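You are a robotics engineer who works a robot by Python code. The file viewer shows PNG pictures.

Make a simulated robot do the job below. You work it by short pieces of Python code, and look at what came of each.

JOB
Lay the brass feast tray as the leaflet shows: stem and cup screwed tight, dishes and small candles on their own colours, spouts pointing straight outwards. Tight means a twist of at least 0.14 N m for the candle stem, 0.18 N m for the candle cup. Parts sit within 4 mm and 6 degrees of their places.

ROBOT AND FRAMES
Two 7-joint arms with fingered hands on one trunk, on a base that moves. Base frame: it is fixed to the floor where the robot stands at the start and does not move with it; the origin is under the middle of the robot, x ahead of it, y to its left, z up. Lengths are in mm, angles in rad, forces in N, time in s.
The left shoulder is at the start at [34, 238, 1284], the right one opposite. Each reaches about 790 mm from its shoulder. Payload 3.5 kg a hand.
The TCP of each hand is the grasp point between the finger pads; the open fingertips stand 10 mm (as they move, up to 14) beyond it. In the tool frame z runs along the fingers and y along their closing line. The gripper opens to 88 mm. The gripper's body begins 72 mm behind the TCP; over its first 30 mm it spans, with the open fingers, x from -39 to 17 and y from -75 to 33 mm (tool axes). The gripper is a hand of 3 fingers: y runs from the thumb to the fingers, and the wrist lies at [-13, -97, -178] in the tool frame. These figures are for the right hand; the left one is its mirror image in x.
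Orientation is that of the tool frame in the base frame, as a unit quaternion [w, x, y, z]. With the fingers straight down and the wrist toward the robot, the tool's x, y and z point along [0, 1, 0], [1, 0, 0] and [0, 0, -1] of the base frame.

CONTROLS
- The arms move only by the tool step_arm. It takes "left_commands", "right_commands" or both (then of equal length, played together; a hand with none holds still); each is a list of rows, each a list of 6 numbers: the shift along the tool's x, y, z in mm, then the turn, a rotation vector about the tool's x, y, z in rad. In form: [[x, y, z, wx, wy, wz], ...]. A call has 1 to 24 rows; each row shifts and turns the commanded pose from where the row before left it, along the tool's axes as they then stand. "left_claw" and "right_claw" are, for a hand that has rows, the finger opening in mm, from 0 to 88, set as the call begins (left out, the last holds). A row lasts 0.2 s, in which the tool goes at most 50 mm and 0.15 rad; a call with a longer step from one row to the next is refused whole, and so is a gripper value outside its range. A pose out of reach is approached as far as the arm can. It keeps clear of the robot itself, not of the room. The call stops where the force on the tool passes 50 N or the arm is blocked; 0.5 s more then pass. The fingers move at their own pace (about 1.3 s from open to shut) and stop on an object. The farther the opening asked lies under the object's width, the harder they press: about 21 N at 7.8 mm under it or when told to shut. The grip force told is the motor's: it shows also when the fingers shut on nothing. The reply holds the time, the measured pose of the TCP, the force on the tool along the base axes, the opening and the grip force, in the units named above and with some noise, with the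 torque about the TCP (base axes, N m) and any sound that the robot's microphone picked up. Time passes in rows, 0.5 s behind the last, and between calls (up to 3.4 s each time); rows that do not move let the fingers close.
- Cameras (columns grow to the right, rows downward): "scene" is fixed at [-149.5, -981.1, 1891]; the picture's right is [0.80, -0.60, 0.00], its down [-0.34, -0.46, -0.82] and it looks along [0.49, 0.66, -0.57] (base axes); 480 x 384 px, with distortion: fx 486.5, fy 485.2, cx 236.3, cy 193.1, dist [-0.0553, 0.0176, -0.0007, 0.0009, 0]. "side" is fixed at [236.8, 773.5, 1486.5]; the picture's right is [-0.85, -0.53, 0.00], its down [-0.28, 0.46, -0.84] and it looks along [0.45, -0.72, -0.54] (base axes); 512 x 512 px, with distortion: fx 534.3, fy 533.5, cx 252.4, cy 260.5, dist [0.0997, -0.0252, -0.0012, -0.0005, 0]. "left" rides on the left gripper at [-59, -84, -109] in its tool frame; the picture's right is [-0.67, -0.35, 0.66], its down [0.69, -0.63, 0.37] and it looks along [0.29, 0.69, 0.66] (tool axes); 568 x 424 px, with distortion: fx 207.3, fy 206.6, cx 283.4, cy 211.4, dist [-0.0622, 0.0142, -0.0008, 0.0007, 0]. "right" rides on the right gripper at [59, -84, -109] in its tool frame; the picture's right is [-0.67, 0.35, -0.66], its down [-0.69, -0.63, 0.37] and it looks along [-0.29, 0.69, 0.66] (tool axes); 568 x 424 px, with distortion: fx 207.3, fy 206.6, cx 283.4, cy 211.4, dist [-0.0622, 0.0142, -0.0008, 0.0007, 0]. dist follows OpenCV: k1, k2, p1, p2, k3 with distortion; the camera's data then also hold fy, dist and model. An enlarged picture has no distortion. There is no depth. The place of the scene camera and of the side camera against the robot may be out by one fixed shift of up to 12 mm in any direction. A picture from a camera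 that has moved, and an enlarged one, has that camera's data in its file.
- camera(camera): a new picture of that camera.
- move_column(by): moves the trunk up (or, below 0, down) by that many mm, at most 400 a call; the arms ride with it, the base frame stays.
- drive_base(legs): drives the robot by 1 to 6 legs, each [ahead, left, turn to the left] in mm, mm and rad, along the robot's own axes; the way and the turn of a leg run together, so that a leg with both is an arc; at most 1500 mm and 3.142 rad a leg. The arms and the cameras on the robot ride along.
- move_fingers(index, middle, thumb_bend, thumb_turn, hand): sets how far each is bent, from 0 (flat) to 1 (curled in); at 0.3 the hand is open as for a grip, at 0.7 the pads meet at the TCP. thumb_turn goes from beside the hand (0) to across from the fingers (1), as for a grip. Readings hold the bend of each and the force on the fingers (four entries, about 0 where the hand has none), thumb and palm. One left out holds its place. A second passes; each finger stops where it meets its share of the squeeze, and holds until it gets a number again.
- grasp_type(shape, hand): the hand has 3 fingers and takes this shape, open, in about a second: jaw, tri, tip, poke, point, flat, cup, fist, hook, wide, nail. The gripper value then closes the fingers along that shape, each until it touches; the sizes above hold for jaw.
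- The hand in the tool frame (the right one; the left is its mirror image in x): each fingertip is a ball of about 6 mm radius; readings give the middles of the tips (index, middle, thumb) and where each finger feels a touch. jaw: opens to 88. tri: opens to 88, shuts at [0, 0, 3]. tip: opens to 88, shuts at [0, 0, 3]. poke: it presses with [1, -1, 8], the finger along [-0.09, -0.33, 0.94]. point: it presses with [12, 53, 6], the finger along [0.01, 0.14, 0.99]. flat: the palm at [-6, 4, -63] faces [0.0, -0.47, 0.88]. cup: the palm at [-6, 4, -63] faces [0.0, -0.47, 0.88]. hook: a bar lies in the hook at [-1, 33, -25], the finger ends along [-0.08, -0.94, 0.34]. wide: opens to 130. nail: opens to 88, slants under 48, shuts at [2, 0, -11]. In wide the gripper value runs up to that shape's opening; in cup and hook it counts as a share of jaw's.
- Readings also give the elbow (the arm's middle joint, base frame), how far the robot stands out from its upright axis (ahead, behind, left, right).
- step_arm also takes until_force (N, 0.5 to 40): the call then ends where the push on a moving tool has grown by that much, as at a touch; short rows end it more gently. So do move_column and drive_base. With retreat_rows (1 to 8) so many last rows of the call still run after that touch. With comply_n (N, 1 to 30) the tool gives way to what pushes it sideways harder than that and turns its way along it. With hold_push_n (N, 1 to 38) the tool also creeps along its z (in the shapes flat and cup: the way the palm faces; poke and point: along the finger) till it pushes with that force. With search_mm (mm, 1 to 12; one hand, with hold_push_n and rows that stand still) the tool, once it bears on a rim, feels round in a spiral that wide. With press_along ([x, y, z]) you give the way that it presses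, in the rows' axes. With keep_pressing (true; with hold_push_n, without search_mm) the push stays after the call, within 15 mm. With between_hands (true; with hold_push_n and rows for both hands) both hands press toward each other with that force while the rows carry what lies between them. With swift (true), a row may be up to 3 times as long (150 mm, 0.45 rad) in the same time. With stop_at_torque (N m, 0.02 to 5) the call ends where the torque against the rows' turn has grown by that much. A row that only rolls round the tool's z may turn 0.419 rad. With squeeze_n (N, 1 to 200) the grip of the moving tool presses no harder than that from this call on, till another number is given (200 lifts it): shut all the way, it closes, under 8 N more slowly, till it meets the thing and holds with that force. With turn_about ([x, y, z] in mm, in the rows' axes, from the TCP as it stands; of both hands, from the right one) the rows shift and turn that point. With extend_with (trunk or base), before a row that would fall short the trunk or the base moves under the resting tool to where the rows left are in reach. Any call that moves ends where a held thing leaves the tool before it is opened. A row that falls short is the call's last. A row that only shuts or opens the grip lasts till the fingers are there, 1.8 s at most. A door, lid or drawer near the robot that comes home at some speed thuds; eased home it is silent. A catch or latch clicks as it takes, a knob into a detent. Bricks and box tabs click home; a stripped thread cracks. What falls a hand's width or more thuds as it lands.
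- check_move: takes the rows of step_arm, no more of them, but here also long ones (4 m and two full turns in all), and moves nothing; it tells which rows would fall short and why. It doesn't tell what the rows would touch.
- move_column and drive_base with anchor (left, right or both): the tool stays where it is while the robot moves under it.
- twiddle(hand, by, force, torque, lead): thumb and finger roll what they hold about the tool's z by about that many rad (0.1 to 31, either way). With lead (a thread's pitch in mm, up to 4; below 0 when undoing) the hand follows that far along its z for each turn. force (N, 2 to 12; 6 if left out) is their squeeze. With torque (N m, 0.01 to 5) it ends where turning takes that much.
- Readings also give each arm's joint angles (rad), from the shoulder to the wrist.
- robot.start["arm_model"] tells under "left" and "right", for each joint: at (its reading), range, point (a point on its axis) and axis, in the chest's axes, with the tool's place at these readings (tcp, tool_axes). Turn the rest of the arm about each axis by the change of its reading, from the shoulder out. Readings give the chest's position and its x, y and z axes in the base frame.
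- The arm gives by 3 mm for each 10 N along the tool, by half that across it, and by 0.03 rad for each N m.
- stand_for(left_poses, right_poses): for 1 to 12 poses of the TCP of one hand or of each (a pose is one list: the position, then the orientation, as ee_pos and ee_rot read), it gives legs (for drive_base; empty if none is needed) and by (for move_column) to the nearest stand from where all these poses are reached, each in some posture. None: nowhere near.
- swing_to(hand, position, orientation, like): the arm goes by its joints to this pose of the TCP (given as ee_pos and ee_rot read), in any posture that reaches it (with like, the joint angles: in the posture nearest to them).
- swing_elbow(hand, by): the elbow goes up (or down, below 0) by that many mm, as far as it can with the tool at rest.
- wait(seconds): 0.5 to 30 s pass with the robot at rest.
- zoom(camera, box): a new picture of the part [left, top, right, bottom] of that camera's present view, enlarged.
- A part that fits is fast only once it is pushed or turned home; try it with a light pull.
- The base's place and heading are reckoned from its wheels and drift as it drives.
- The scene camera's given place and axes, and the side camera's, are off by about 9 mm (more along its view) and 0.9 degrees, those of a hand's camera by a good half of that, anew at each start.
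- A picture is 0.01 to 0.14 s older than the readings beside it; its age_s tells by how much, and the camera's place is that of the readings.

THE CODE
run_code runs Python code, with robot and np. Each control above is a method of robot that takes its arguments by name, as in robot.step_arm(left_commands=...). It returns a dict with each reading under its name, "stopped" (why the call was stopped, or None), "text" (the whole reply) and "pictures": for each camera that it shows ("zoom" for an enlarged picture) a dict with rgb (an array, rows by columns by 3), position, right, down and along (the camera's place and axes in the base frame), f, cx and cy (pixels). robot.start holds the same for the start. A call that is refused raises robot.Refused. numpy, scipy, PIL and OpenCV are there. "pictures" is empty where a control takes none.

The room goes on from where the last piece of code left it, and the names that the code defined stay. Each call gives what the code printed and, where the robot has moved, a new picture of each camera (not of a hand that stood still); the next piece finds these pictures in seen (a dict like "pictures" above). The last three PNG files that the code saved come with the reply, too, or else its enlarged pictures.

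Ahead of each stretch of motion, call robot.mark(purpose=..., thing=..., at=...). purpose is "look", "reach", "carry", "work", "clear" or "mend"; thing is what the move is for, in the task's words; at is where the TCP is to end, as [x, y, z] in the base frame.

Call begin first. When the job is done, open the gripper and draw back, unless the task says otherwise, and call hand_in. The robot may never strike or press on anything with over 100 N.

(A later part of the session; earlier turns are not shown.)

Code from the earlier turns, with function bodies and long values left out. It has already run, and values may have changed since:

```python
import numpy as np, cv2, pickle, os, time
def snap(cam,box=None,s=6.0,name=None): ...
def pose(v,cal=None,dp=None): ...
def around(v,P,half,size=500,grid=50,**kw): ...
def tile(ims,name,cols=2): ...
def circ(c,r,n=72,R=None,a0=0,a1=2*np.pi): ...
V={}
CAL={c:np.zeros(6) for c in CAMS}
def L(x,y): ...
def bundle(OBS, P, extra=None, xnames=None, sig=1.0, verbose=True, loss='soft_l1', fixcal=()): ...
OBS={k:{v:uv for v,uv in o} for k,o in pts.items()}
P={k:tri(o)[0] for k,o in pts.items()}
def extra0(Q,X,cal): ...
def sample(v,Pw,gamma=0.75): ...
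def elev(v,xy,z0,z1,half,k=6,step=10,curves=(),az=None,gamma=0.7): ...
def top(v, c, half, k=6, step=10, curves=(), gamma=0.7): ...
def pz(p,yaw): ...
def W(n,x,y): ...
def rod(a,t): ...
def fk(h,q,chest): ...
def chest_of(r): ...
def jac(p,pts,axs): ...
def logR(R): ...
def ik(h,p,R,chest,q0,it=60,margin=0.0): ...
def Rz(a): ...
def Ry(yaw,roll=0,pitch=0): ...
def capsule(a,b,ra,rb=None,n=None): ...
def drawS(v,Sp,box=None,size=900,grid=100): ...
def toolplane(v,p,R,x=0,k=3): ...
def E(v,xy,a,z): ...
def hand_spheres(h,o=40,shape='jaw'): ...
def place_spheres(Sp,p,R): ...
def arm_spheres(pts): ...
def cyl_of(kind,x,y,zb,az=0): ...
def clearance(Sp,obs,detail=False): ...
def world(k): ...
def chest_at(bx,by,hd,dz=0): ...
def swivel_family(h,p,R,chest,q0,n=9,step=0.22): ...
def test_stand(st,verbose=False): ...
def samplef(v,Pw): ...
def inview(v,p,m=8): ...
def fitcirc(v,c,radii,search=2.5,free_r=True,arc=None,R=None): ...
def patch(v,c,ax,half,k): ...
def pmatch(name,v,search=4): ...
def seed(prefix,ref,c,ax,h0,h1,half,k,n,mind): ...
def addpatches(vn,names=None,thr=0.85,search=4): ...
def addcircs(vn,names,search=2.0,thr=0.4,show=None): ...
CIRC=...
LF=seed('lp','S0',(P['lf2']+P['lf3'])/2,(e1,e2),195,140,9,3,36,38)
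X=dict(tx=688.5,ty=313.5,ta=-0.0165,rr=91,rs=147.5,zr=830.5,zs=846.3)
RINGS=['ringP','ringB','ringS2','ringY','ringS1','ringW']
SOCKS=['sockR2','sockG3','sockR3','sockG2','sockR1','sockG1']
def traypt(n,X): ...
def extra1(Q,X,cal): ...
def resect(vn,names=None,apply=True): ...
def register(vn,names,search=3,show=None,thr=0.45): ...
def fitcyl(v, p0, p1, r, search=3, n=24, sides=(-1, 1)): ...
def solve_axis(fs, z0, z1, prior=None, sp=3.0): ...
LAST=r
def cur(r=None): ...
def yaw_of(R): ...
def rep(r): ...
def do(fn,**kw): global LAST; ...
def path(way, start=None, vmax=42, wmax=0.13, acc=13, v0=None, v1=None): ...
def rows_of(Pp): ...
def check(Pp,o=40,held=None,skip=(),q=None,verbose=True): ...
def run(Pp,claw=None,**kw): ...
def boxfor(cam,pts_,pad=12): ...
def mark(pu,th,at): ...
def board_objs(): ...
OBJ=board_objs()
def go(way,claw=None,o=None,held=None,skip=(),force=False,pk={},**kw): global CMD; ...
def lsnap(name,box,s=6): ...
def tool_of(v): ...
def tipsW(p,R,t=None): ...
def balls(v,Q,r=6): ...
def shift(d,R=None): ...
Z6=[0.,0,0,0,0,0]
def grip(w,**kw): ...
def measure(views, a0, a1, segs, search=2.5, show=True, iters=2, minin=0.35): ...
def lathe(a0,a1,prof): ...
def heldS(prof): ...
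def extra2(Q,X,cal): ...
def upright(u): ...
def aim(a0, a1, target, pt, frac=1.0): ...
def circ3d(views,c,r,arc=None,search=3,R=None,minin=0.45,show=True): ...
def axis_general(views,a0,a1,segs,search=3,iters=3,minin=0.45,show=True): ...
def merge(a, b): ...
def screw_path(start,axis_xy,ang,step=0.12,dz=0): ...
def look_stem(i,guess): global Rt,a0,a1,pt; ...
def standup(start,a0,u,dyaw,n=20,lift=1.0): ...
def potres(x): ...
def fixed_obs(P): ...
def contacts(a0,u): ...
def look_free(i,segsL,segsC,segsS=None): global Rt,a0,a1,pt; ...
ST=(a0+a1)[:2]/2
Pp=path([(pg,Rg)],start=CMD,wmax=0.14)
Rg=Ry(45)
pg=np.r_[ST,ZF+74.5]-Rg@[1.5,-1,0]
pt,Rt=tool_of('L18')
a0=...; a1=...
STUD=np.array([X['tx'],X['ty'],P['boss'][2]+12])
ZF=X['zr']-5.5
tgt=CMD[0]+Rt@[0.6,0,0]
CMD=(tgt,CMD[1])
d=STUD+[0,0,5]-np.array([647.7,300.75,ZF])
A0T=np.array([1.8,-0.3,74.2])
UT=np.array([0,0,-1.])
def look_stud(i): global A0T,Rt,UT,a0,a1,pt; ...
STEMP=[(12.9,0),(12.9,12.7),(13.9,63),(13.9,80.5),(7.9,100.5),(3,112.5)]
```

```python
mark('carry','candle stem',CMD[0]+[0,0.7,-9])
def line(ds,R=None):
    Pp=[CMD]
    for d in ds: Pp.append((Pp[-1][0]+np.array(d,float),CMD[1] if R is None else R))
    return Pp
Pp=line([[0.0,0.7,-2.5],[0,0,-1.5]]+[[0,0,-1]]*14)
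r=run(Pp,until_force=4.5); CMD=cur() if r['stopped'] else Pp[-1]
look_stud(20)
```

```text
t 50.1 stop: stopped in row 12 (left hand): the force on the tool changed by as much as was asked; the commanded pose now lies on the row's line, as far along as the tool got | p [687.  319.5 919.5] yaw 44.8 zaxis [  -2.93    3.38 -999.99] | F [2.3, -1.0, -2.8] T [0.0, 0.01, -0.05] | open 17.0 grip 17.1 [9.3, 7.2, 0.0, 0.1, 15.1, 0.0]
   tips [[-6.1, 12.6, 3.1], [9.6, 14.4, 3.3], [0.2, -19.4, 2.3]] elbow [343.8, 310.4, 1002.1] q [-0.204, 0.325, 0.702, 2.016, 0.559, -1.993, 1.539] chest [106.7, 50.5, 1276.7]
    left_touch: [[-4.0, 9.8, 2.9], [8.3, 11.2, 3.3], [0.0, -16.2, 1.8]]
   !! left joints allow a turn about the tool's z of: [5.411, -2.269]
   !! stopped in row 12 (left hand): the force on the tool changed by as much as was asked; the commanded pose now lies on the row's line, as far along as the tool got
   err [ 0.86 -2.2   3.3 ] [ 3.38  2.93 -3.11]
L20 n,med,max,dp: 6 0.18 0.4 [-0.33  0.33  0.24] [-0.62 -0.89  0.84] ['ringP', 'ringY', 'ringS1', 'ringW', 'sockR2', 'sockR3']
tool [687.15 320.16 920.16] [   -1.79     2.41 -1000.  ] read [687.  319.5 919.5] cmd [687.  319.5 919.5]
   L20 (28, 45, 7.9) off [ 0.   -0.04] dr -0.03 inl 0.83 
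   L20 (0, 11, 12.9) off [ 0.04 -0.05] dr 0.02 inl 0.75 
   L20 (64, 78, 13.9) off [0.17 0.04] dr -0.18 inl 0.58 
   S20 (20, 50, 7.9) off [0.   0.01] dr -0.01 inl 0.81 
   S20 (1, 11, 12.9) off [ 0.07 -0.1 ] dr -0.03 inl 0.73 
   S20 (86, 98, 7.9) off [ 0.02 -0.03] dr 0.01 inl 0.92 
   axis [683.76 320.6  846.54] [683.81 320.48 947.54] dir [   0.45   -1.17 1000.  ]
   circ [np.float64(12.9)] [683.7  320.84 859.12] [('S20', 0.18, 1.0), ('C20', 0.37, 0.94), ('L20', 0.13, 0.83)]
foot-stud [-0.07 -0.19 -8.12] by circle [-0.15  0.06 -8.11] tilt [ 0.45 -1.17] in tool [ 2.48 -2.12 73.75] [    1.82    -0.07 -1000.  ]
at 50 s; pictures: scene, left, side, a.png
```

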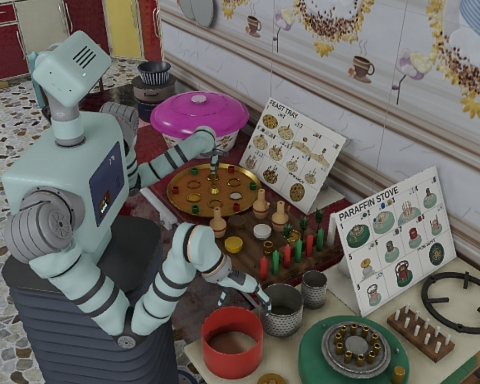

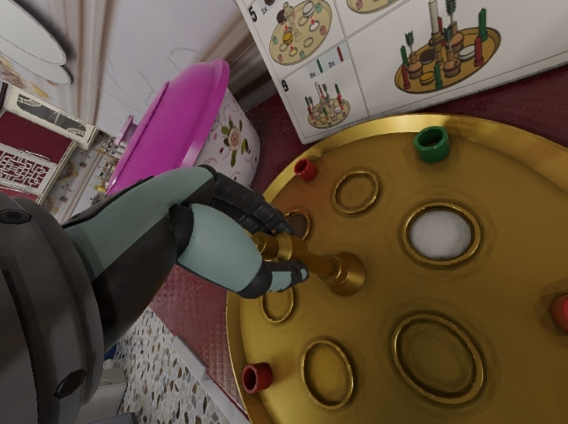

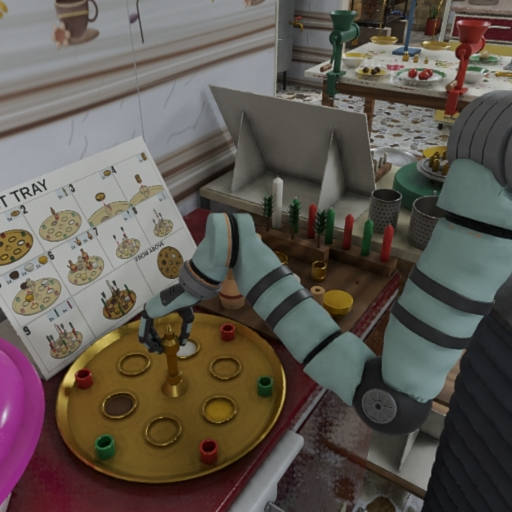

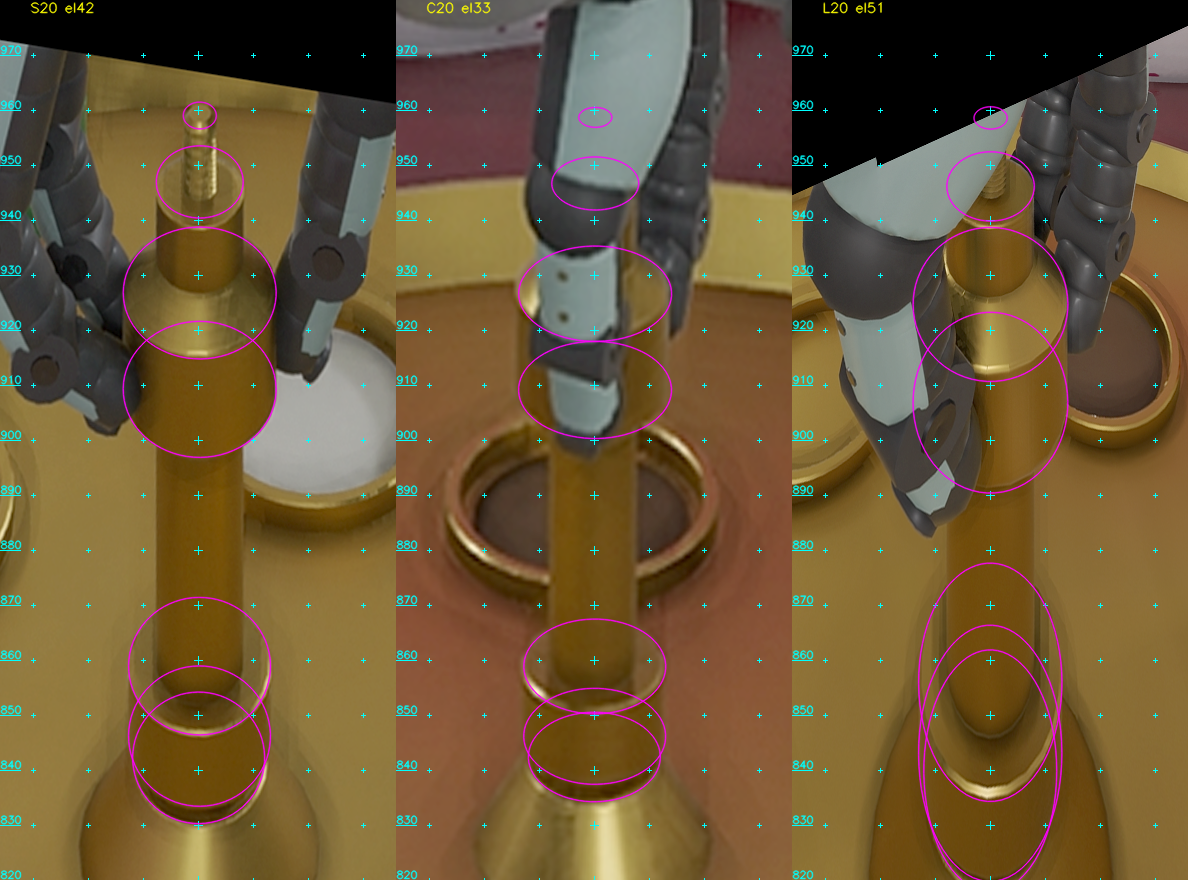

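```python
CMD=(pt.copy(),cur()[1])
Pp=screw_path(CMD,STUD,3.4,step=0.145,dz=-0.8); check(Pp,24,skip=('boss',))
print(robot.check_move(left_commands=rows_of(Pp))['text'].split('\n')[0])
mark('work','candle stem',Pp[-1][0])
z_before=a0[2]; yaw_before=yaw_of(Rt)
r=run(Pp,stop_at_torque=0.2); CMD=cur() if r['stopped'] else Pp[-1]
def stem_z(i):
    global pt,Rt
    L_,S_,Cc='L%d'%i,'S%d'%i,'C%d'%i
    snap('side',[130,320,215,405],name=S_); snap('scene',[175,140,255,204],name=Cc); lsnap(L_,boxfor('left',[STUD+[0,0,80],STUD+[0,0,-30]]+[P[n] for n in RINGS],pad=30))
    register(L_,RINGS+SOCKS,3,thr=0.5); pt,Rt=tool_of(L_); print('tool',pt,Rt[:,2]*1000,'read',cur()[0],'cmd',CMD[0])
    f0=circ3d([S_,Cc,L_],STUD+[0,0,2.7],12.9,(110,250),search=2.5); print('gap',f0[2]-12.7-P['boss'][2],'xy',f0[:2]-STUD[:2],'axis in tool',(f0-pt)@Rt)
    a0=f0-[0,0,12.7]; tile([elev(v,STUD,820,980,36,k=5.5,curves=lathe(a0,a0+[0,0,101],STEMP)+[circ(P['boss'],12)]) for v in(S_,Cc,L_)],'a',3); return a0
a0=stem_z(21)
```

```text
rows 24 ik True {'hand': (76.6, 'pot', 'row24', 116), 'arm': (105.7, 'pot', 'row19', 0), 'held': (999,)} end elbow [ 492.73  399.03 1158.55] q [-0.13  1.16  0.16  1.11  2.54 -2.36 -1.48]
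every row is in reach
t 55.4 stop: None | p [678.3 323.5 919.4] yaw -149.9 zaxis [   7.67   -6.73 -999.95] | F [-1.6, 2.0, -3.5] T [0.07, 0.01, 0.03] | open 17.7 grip 17.4 [8.7, 8.2, 0.1, 0.0, 15.4, 0.0]
   tips [[-5.1, 12.3, 2.7], [9.8, 14.2, 3.4], [1.1, -20.7, 1.7]] elbow [489.0, 397.2, 1158.6] q [-0.162, 1.155, 0.195, 1.133, 2.541, -2.367, -1.468] chest [106.7, 50.3, 1276.4]
    left_touch: [[-3.0, 9.4, 3.2], [8.9, 10.7, 2.9], [2.2, -16.3, 2.4]]
   !! left joints allow a turn about the tool's z of: [2.094, -5.76]
   err [-2.49  1.25  0.04] [-2.72 -5.7   1.43]
L21 n,med,max,dp: 6 0.21 0.3 [0.94 0.2  1.1 ] [1.9  1.08 0.3 ] ['ringP', 'ringB', 'ringS2', 'ringY', 'ringW', 'sockG2']
tool [679.42 323.56 920.35] [   6.2    -3.98 -999.97] read [678.3 323.5 919.4] cmd [680.79 322.25 919.36]
   circ [np.float64(12.9)] [683.69 320.63 858.43] [('S21', 0.05, 1.0), ('C21', 0.36, 1.0), ('L21', 0.05, 0.96)]
gap 3.1955577265617876 xy [-0.14 -0.17] axis in tool [ 4.27 -2.02 61.96]
at 55 s; pictures: scene, left, side, a.png
```

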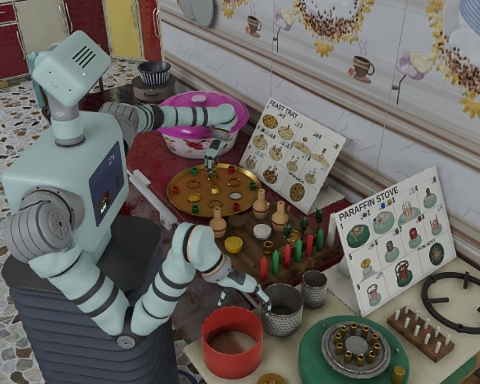

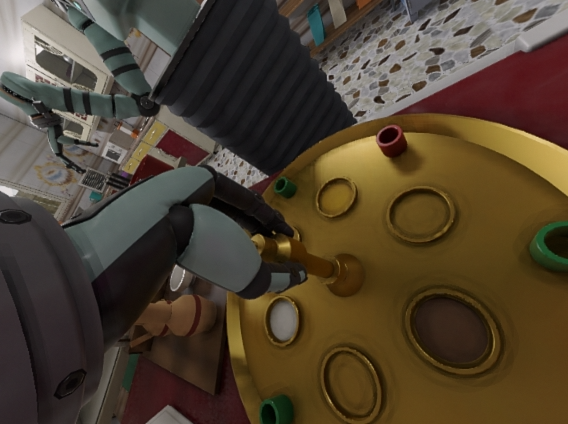

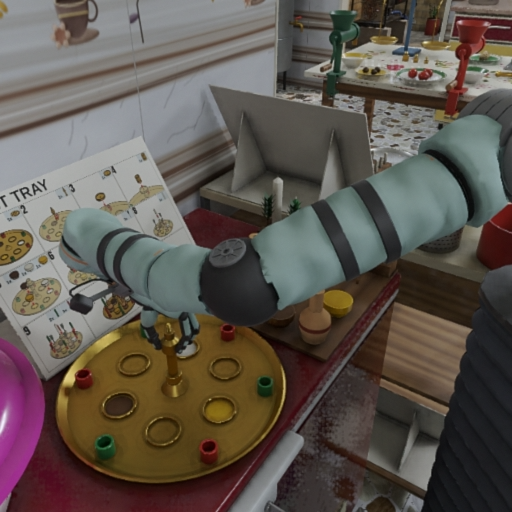

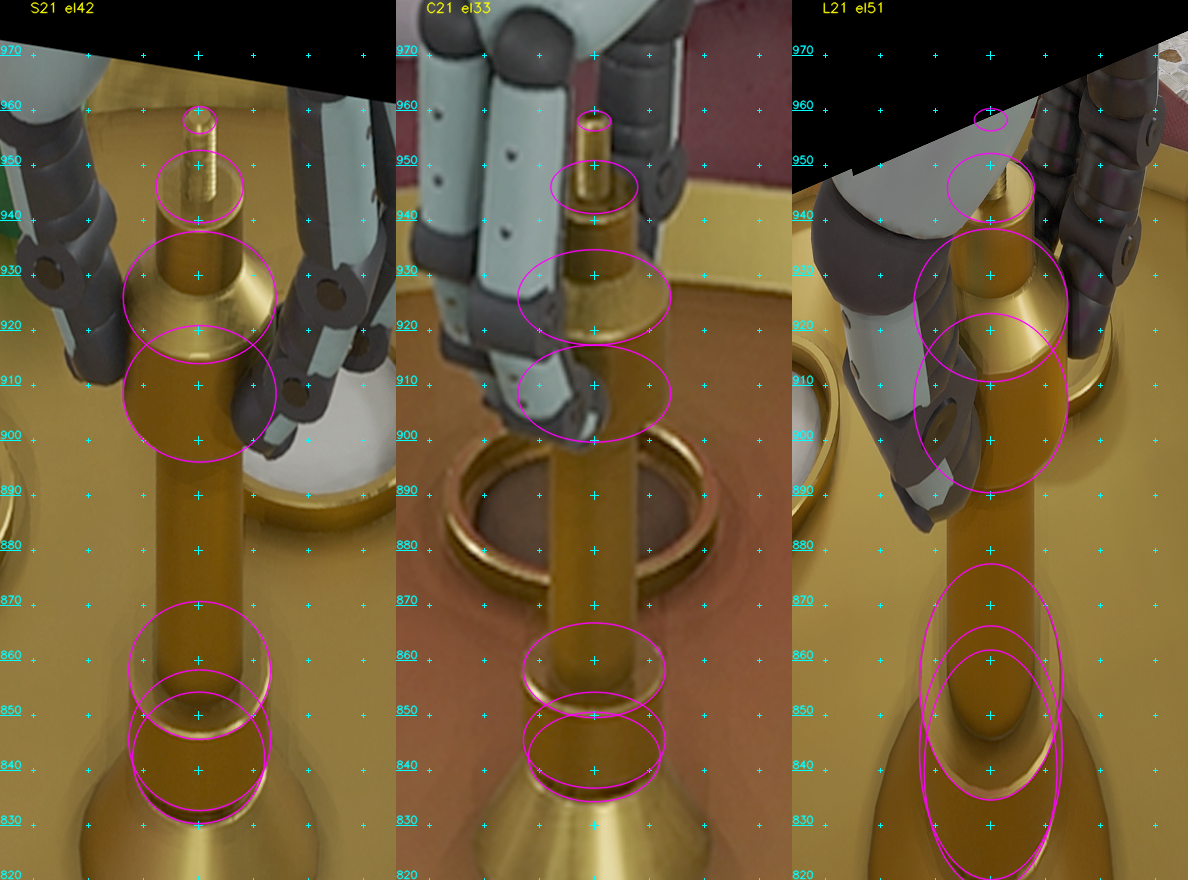

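```python
AX=np.array([683.7,320.7]); OBJ['stem']=cyl_of('stem',AX[0],AX[1],a0[2])
mark('reach','candle stem',[AX[0],AX[1],943])
grip(52)
CMD=(CMD[0]+[0,0,0],CMD[1])
go([(np.r_[AX+[-1,1],950],Ry(-110),15),(np.r_[AX,976],Ry(-5))],o=52,pk=dict(wmax=0.148,vmax=40,acc=20))
do('grasp_type',shape='tip',hand='left')
Rg=Ry(-5); go([(np.r_[AX,952]-Rg@[0,-0.7,0],Rg)],claw=34,skip=('stem',))
lsnap('L22',boxfor('left',[STUD+[0,0,110],STUD+[0,0,-30]]+[P[n] for n in RINGS],pad=30)); snap('side',[125,290,210,375],name='S22')
register('L22',RINGS+SOCKS,3,thr=0.5); pt,Rt=tool_of('L22'); print('tool',pt,Rt[:,2]*1000,'read',cur()[0],'cmd',CMD[0],'collar in tool',(np.r_[AX,939.7]-pt)@Rt)
tile([around(v,pt+[0,0,-5],45,size=600,grid=0,curves=balls(v,tipsW(pt,Rt))+lathe(a0,a0+[0,0,101],STEMP)) for v in('L22','S22')],'a',3)
```

```text
t 56.8 stop: None | p [680.5 321.4 919.4] yaw -150.0 zaxis [   7.66   -6.73 -999.95] | F [-0.2, -0.3, -0.7] T [-0.02, 0.01, 0.0] | open 50.8 grip 0.1 [0.1, 0.1, 0.0, 0.0, 0.0, 0.1]
   tips [[-5.0, 32.0, 2.7], [8.6, 32.9, 2.8], [0.1, -32.6, 2.0]] elbow [487.5, 399.5, 1163.8] q [-0.157, 1.157, 0.19, 1.127, 2.545, -2.368, -1.468] chest [106.8, 50.1, 1276.4]
    left_mean force: [-1.03, 0.47, -0.78]
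   !! left joints allow a turn about the tool's z of: [2.094, -5.76]
rows 20 ik True {'hand': (5.0, 'stem', 'row0', 13), 'arm': (113.4, 'stem', 'row0', 2), 'held': (999,)} end elbow [ 335.53  478.26 1160.13] q [-0.78  0.88  0.65  2.06  1.12 -1.21  0.92]
t 61.2 stop: None | p [682.  322.4 977.9] yaw -4.8 zaxis [   1.24   -4.3  -999.99] | F [0.8, -0.5, 0.5] T [0.02, 0.02, 0.03] | open 51.3 grip 0.2 [0.0, 0.0, 0.0, 0.0, 0.0, 0.0]
   tips [[-5.0, 32.0, 2.7], [8.6, 32.9, 2.8], [0.1, -32.6, 2.0]] elbow [327.9, 469.6, 1142.1] q [-0.742, 0.815, 0.689, 2.072, 1.138, -1.283, 0.881] chest [106.0, 50.1, 1276.6]
   !! left joints allow a turn about the tool's z of: [4.712, -1.222]
   err [-1.7  1.7  1.9] [-4.3  -1.23  3.8 ]
t 62.1 stop: None | p [681.9 322.3 977.9] yaw -4.9 zaxis [   2.7    -2.95 -999.99] | F [0.0, -0.5, 0.0] T [0.0, 0.05, 0.02] | open 77.7 grip 0.1 [0.1, 0.0, 0.1, 0.0, 0.0, 0.0]
   tips [[0.2, 48.5, 1.5], [7.9, -3.3, -37.2], [0.2, -50.3, 1.2]] elbow [327.9, 469.6, 1142.1] q [-0.744, 0.815, 0.689, 2.072, 1.14, -1.281, 0.88] chest [105.9, 50.1, 1276.6]
rows 3 ik True {'hand': (90.2, 'boss', 'row3', 38), 'arm': (226.6, 'pot', 'row3', 0), 'held': (999,)} end elbow [ 328.26  462.18 1127.22] q [-0.7   0.79  0.62  2.02  1.07 -1.24  0.84]
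t 63.3 stop: None | p [683.2 320.8 953.4] yaw -4.9 zaxis [   2.7    -2.95 -999.99] | F [0.3, 0.6, -0.6] T [-0.03, -0.03, 0.03] | open 38.6 grip 2.0 [0.1, 0.1, 0.1, 0.0, 0.0, 0.0]
   tips [[0.2, 23.9, 3.0], [8.0, -3.8, -39.1], [0.2, -26.3, 3.5]] elbow [321.2, 459.1, 1126.1] q [-0.703, 0.768, 0.641, 2.033, 1.077, -1.246, 0.836] chest [106.0, 50.0, 1276.4]
   !! left joints allow a turn about the tool's z of: [4.712, -3.142]
   err [-1.2   0.16  1.4 ] [-2.95 -2.7   0.98]
L22 n,med,max,dp: 8 0.14 0.5 [0.64 0.06 0.19] [-0.19  1.13  0.72] ['ringP', 'ringS2', 'ringY', 'ringS1', 'ringW', 'sockR2', 'sockG3']
tool [683.31 321.35 953.8 ] [    1.19    -1.99 -1000.  ] read [683.2 320.8 953.4] cmd [684.4  320.64 952.  ] collar in tool [-0.59  0.42 14.1 ]
at 63 s; pictures: scene, left, side, a.png
```

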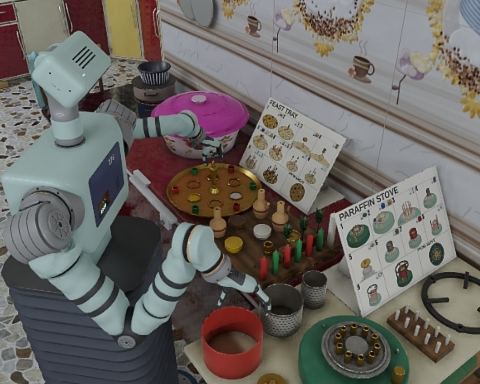

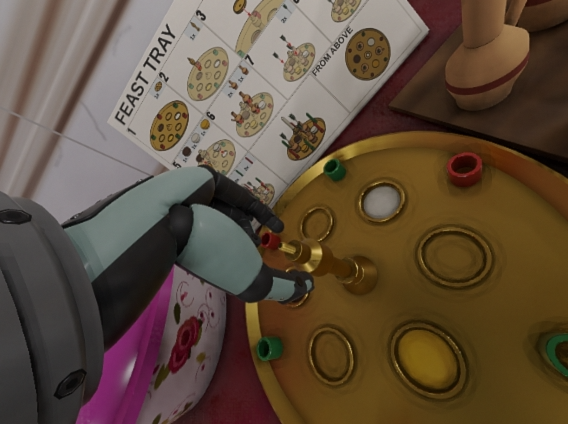

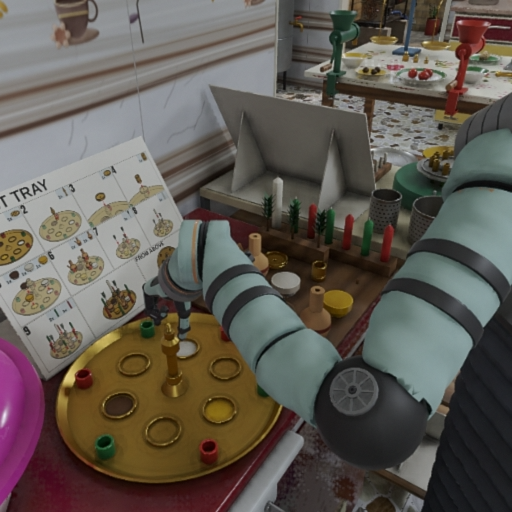

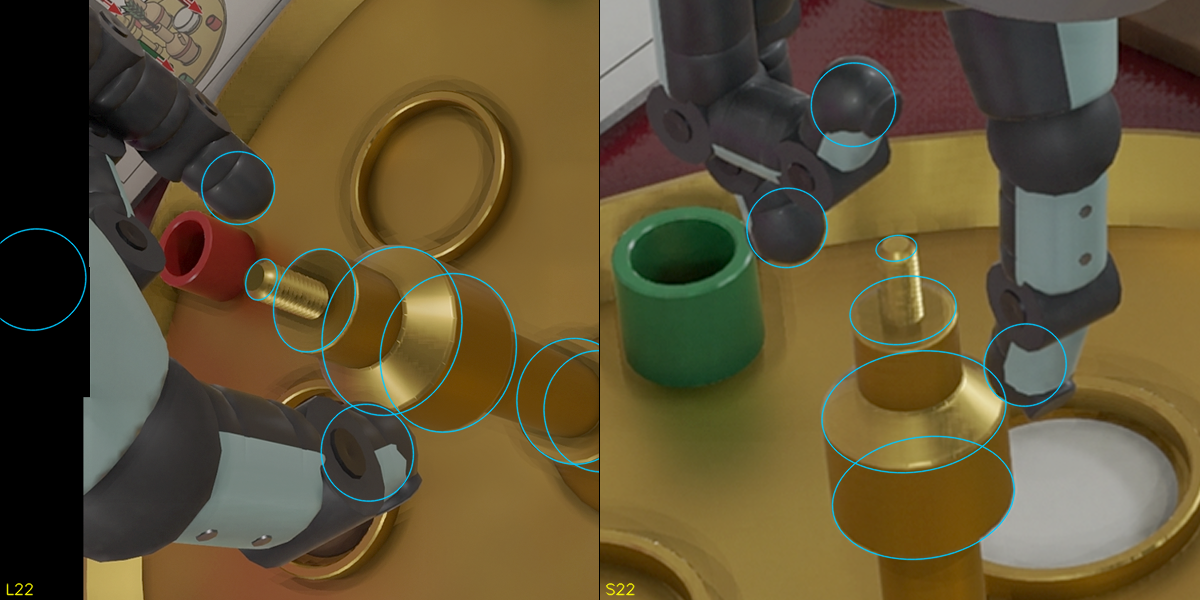

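```python
go([shift(Rt@[-0.6,1.1,11.3])],claw=26,skip=('stem',),squeeze_n=200)
mark('work','candle stem',[AX[0],AX[1],939.5])
r=do('twiddle',hand='left',by=24,force=7,torque=0.2,lead=1.25); CMD=cur()
a0=stem_z(23)
```

```text
rows 2 ik True {'hand': (78.3, 'boss', 'row2', 18), 'arm': (220.9, 'pot', 'row2', 0), 'held': (999,)} end elbow [ 327.06  456.49 1117.61] q [-0.67  0.76  0.61  2.    1.04 -1.23  0.82]
t 64.2 stop: None | p [684.3 321.  942.4] yaw -4.9 zaxis [   2.7    -2.95 -999.99] | F [-0.4, 0.3, 0.5] T [0.02, 0.01, -0.02] | open 25.6 grip 0.2 [0.0, 0.0, 0.0, 0.0, 0.0, 0.0]
   tips [[-0.6, 15.4, 2.6], [8.0, -3.8, -39.1], [0.1, -18.2, 2.0]] elbow [322.4, 456.6, 1121.1] q [-0.686, 0.754, 0.616, 2.009, 1.047, -1.222, 0.817] chest [106.0, 50.0, 1276.4]
   !! left joints allow a turn about the tool's z of: [4.712, -3.142]
   err [-1.16  1.08  1.7 ] [-2.95 -2.7   0.98]
t 153.9 stop: the grip shut on nothing | p [671.8 323.5 940.6] yaw 132.3 zaxis [ -26.82   -8.23 -999.61] | F [-0.9, -0.8, 0.9] T [-0.03, -0.04, -0.02] | open 0.3 grip 18.0 [0.0, 0.0, 0.1, 0.1, 2.7, 0.1]
   tips [[-0.7, 5.5, 4.3], [6.9, -3.0, -40.0], [3.1, -4.6, 2.4]] elbow [510.5, 404.1, 1217.7] q [-0.129, 1.401, -0.178, 1.538, 2.295, -2.426, -2.325] chest [107.0, 50.7, 1275.2]
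    left_mean force: [-5.21, -0.39, -1.24]
    left_touch: [-, -, [-0.7, -4.9, -0.2]]
   !! fingers rolled: 19.46
   !! strokes: 30
   !! stopped: the grip shut on nothing
L23 n,med,max,dp: 6 0.19 0.3 [-3.43 -1.34  0.04] [ 0.66 -0.42  1.63] ['ringP', 'ringB', 'ringS2', 'ringS1', 'ringW', 'sockR3']
tool [668.88 322.69 941.22] [ -27.9    -8.78 -999.57] read [671.8 323.5 940.6] cmd [671.8 323.5 940.6]
   circ [np.float64(12.9)] [685.18 321.09 858.62] [('S23', 1.24, 0.46), ('C23', 0.97, 0.69), ('L23', 0.7, 0.91)]
gap 3.3873492388602244 xy [1.34 0.3 ] axis in tool [-13.15 -13.19  82.12]
at 154 s; pictures: scene, left, side, a.png
```

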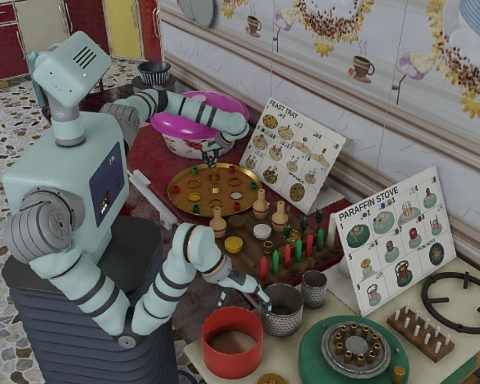

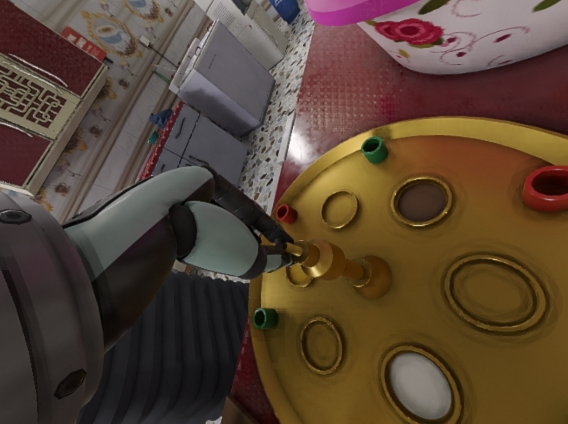

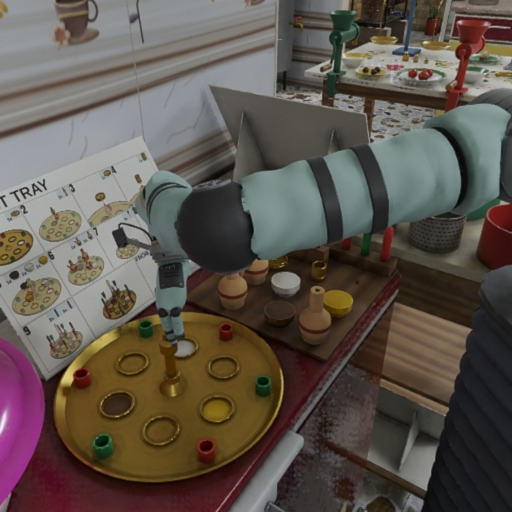

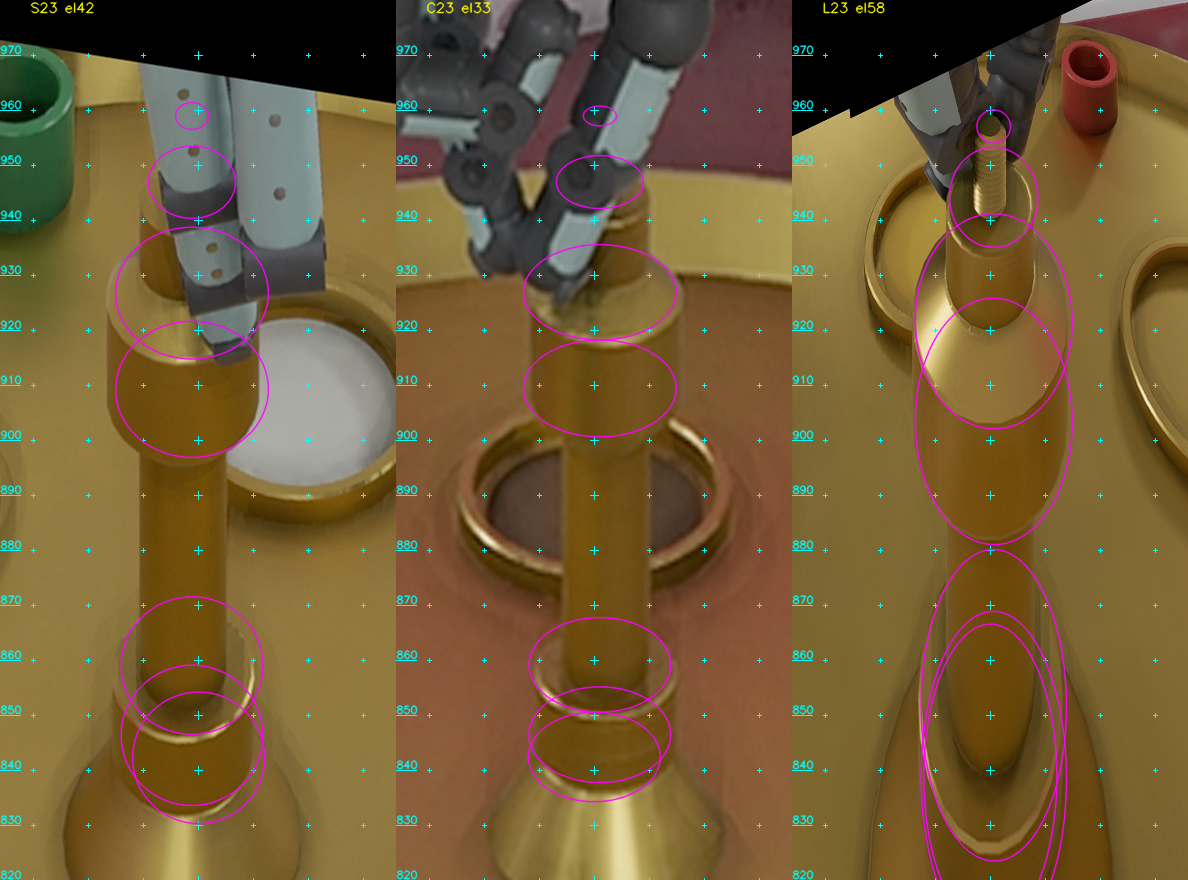

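```python
for n in OBS: OBS[n].pop('L23',None)
sd=bundle(OBS,P,extra2,X,verbose=False); print(CAL['left'][:3],CAL['left'][3:]*1000,X,P['boss'])
print({v:np.round(V[v].dp[:3],1).tolist() for v in('L18','L19','L20','L21','L22')})
pickle.dump((OBS,P,X,CAL),open('cal.pkl','wb'))
def retray(name,search=2,views=None,names=None,apply=True):
    global STUD
    if views is None: snap('side',[65,315,280,465],s=4.5,name=name); views=[name]
    for it in range(2):
        A=[];b=[];used=[]
        for v in views:
            for n in (names or RINGS+SOCKS):
                if not inview(V[v],P[n],20): continue
                f=fitcirc(v,P[n],CIRC[n],search if it==0 else 1.0,free_r=False)
                if f and f[2]>0.55:
                    d=P[n][:2]-[X['tx'],X['ty']]; A+=[[1,0,-d[1]],[0,1,d[0]]]; b+=list((f[0]-P[n])[:2]); used.append(n)
        if len(used)<2: print('retray: too few',used); return
        A=np.array(A);b=np.array(b); w=np.ones(len(b))
        for _ in range(5): s=np.linalg.lstsq(A*w[:,None],b*w,rcond=None)[0]; w=1/np.sqrt(1+((A@s-b)/0.3)**2)
        if it==0: tot=s.copy()
        else: tot+=s
        X['tx']+=s[0]; X['ty']+=s[1]; X['ta']+=s[2]
        for n in RINGS+SOCKS: P[n]=traypt(n,X)
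        P['boss'][:2]=X['tx'],X['ty']; STUD=P['boss']+[0,0,12]
    print('tray moved',tot[:2],'%.2f deg'%np.degrees(tot[2]),'n',len(used),'res %.2f'%np.abs(A@s-b).max(),'centre',P['boss'])
retray('S24',search=6)
register('L23',RINGS+SOCKS,3,thr=0.5); pt,Rt=tool_of('L23'); print('tool',pt,cur()[0])
f0=circ3d(['S23','C23','L23'],STUD+[0,0,2.7],12.9,(110,250),search=3); print('gap',f0[2]-12.7-P['boss'][2],'xy',f0[:2]-STUD[:2],'axis in tool',(f0-pt)@Rt)
a0=f0-[0,0,12.7]; tile([elev(v,STUD,820,980,36,k=5.5,curves=lathe(a0,a0+[0,0,101],STEMP)+[circ(P['boss'],12)]) for v in('S23','C23','L23')],'a',3)
print(LAST['text'])
```

```text
[0.64 0.64 1.48] [-5.99  5.37 -0.49] {'tx': np.float64(683.6603753818455), 'ty': np.float64(320.7424675222058), 'ta': np.float64(-0.011124354396272827), 'rr': np.float64(89.98545110016231), 'rs': np.float64(146.96680193129106), 'zr': np.float64(831.9996493678744), 'zs': np.float64(848.0979475961243)} [683.63 320.73 842.44]
{'L18': [-0.0, 0.2, 0.4], 'L19': [-0.2, 0.1, -0.1], 'L20': [-0.3, 0.3, 0.1], 'L21': [0.4, 0.4, 0.8], 'L22': [0.4, 0.0, -0.0]}
tray moved [3.02 0.87] -0.07 deg n 6 res 0.04 centre [686.68 321.61 842.44]
L23 n,med,max,dp: 6 0.15 0.3 [-0.72 -0.55 -0.01] [ 0.74 -0.41  0.19] ['ringP', 'ringB', 'ringS2', 'ringS1', 'ringW', 'sockR3']
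tool [671.62 323.63 941.16] [671.8 323.5 940.6]
   circ [np.float64(12.9)] [686.6  321.62 856.21] [('S23', 0.08, 1.0), ('C23', 0.17, 1.0), ('L23', 0.04, 0.91)]
gap 1.0679132539556804 xy [-0.08  0.01] axis in tool [-11.97 -12.62  84.52]
time_s: 153.9
left_ee_pos: [671.8, 323.5, 940.6]
left_ee_rot: [-0.014, -0.361, 0.933, 0.001]
left_ft_force: [-0.9, -0.8, 0.9]
left_mean force: [-5.21, -0.39, -1.24]
left_wrist_torque: [-0.03, -0.04, -0.02]
left_opening: 0.3
left_gripper_force: 18.0
left_shape: tip
left_bend: [0.69, 0.93, 0.7, 1.0]
left_finger forces: [0.0, 0.0, 0.1, 0.1, 2.7, 0.1]
left_fingertips: [[-0.7, 5.5, 4.3], [6.9, -3.0, -40.0], [3.1, -4.6, 2.4]]
left_touch: [-, -, [-0.7, -4.9, -0.2]]
left_joint angles: [-0.129, 1.401, -0.178, 1.538, 2.295, -2.426, -2.325]
left_elbow: [510.5, 404.1, 1217.7]
right_ee_pos: [296.1, -397.4, 1077.6]
right_ee_rot: [-0.002, 0.921, 0.389, -0.001]
right_ft_force: [0.5, -1.0, -0.3]
right_mean force: [0.1, 0.11, 0.09]
right_wrist_torque: [0.02, -0.01, -0.01]
right_opening: 87.5
right_gripper_force: 0.1
right_shape: jaw
right_bend: [0.3, 0.3, 0.3, 0.97]
right_finger forces: [0.0, 0.0, 0.0, 0.0, 0.0, 0.0]
right_fingertips: [[5.5, 48.9, 2.1], [-9.4, 50.7, 2.2], [0.4, -50.5, 1.2]]
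right_joint angles: [0.475, 0.007, 0.005, 2.253, 1.155, -2.772, 1.309]
right_elbow: [86.1, -250.8, 1018.4]
trunk travel left (down, up): [-351.0, 103.0]
robot x, y, heading: [117.5, 34.0, -0.771]
stands out: [492.0, 255.0, 666.0, 299.0]
chest position: [107.0, 50.7, 1275.2]
chest axes: [[0.7167, -0.6967, -0.0314], [0.697, 0.7171, -0.001], [0.0232, -0.0212, 0.9995]]
fingers rolled: 19.46
strokes: 30
stopped: the grip shut on nothing
at 154 s; pictures: a.png
```

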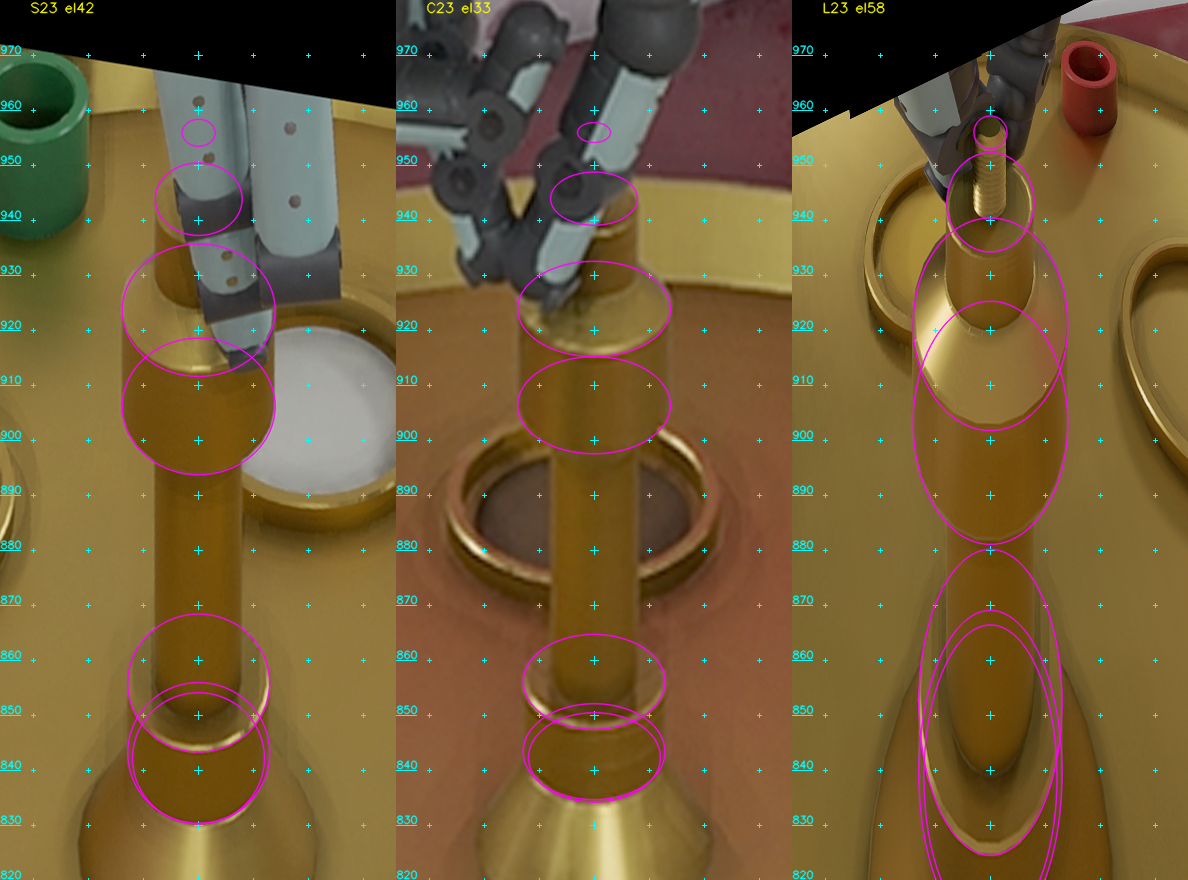

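```python
def strip(v,a0,u,h0,h1,half,k=14):
    v=V[v]; C,R=pose(v); d=a0-C; d-=u*(d@u); d/=np.linalg.norm(d); e=np.cross(d,u)
    hh=np.arange(h0,h1,1/k); s=np.arange(-half,half,1/k); im=sample(v,a0+hh[None,:,None]*u+s[:,None,None]*e).copy()
    for h in range(int(h0),int(h1)):
        X_=int((h-h0)*k); cv2.line(im,(X_,0),(X_,14 if h%5 else 28),(0,255,255),1); cv2.line(im,(X_,im.shape[0]-1),(X_,im.shape[0]-(14 if h%5 else 28)),(0,255,255),1)
        if h%5==0: cv2.putText(im,str(h),(X_+2,40),0,0.4,(0,255,255),1)
    return im
A=np.array([649.6,312.7,839.2]); U=np.array([.574,.8185,.019])
tile([strip('L14',A,U,-10,25,16),strip('L12',np.array([649.9,312.3,839.3]),np.array([.581,.814,.017]),-10,25,16),around('C23',P['boss']+[0,0,4],22,size=450,grid=0),around('S23',P['boss']+[0,0,4],22,size=450,grid=0)],'a',2)
snap('side',[40,170,200,330],s=4,name='S25')
print([np.round(m[2],2).tolist() for m in (pmatch(n,'S25') for n in LF[:14]) if m and m[1]>0.9])
```

```text
[[-0.03, 0.09], [-0.04, -0.01], [-0.08, 0.02], [-0.02, 0.04], [0.01, 0.03], [-0.01, 0.01]]
at 154 s; pictures: a.png
```

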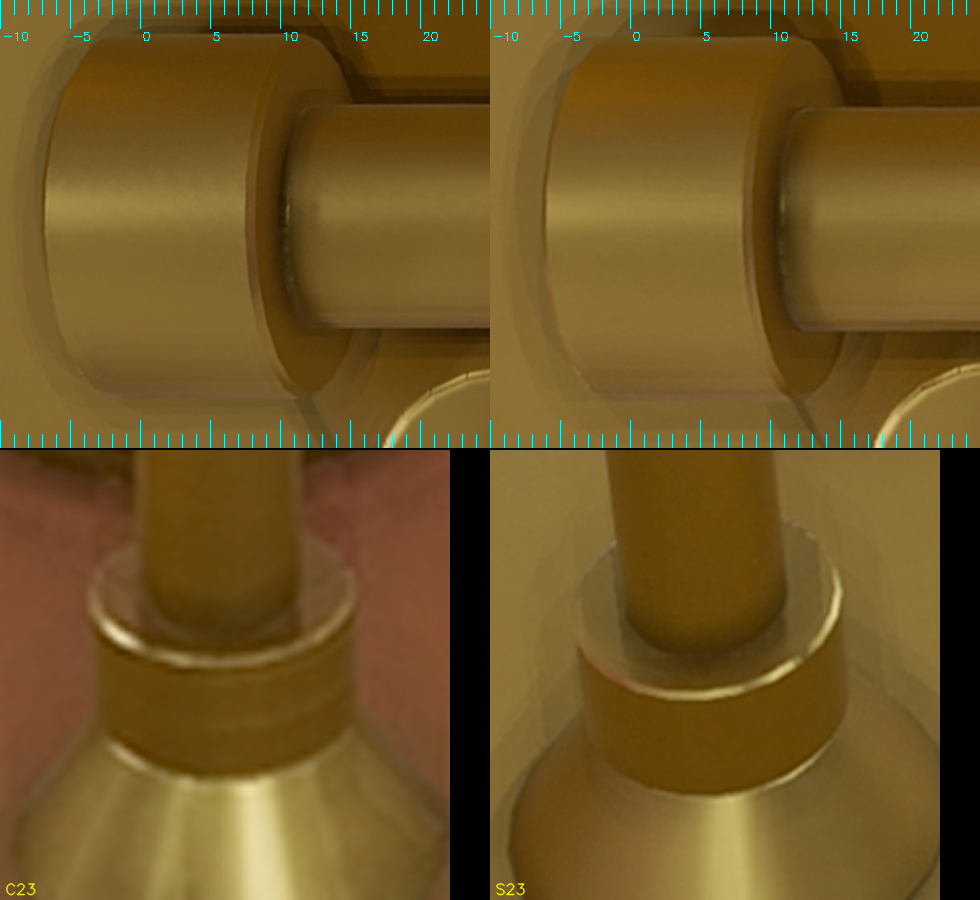

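```python
AX=P['boss'][:2].copy(); ZS=P['boss'][2]; OBJ['stem']=cyl_of('stem',AX[0],AX[1],ZS); OBJ['boss']=[(AX[0],AX[1],r_,ZF,ZF+z_) for r_,z_ in((22,3),(19,8),(15.5,13),(12,16))]
OBJ['rings']=[(P[n][0]+25*np.cos(a),P[n][1]+25*np.sin(a),1.7,827,X['zr']) for n in RINGS for a in np.linspace(0,6.28,40)]
CMD=(pt.copy(),cur()[1]); mark('mend','candle stem',[AX[0],AX[1],ZS+75])
w0=CMD[0]+Rt@[4,3,0]
Pp=path([(w0+[0,0,6],None,3),(w0+[0,0,34],Ry(140),6),(np.r_[AX,978],Ry(170))],start=CMD,vmax=25)
P2=[Pp[-1]]+[(Pp[-1][0],Ry(y)) for y in np.linspace(170,380,11)[1:]]
check(Pp+P2[1:],10,skip=('stem',)); print(robot.check_move(left_commands=rows_of(Pp+P2[1:]))['text'].split('\n')[0])
r=run(Pp+P2[1:]); CMD=P2[-1] if not r['stopped'] else cur()
```

```text
rows 18 ik True {'hand': (89.4, 'boss', 'row0', 18), 'arm': (148.1, 'pot', 'row12', 0), 'held': (999,)} end elbow [ 384.61  487.49 1225.01] q [-0.88  1.17  0.52  2.11  0.99 -1.38  1.78]
every row is in reach
t 158.1 stop: None | p [685.8 323.4 976.7] yaw 20.1 zaxis [    2.78     0.49 -1000.  ] | F [0.5, 0.2, -0.4] T [-0.01, 0.01, 0.0] | open 0.3 grip 20.8 [0.0, 0.0, 0.0, 0.0, 0.1, 0.0]
   tips [[-4.1, -8.4, -2.3], [7.1, -1.7, -46.4], [3.7, 7.0, -1.3]] elbow [352.6, 464.5, 1148.6] q [-0.702, 0.908, 0.583, 2.119, 1.0, -1.576, 1.578] chest [105.8, 49.7, 1276.5]
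   !! left joints allow a turn about the tool's z of: [5.236, -0.873]
   err [-0.88  1.79 -1.3 ] [ 0.49 -2.78  1.92]
at 158 s; pictures: scene, left, side
```

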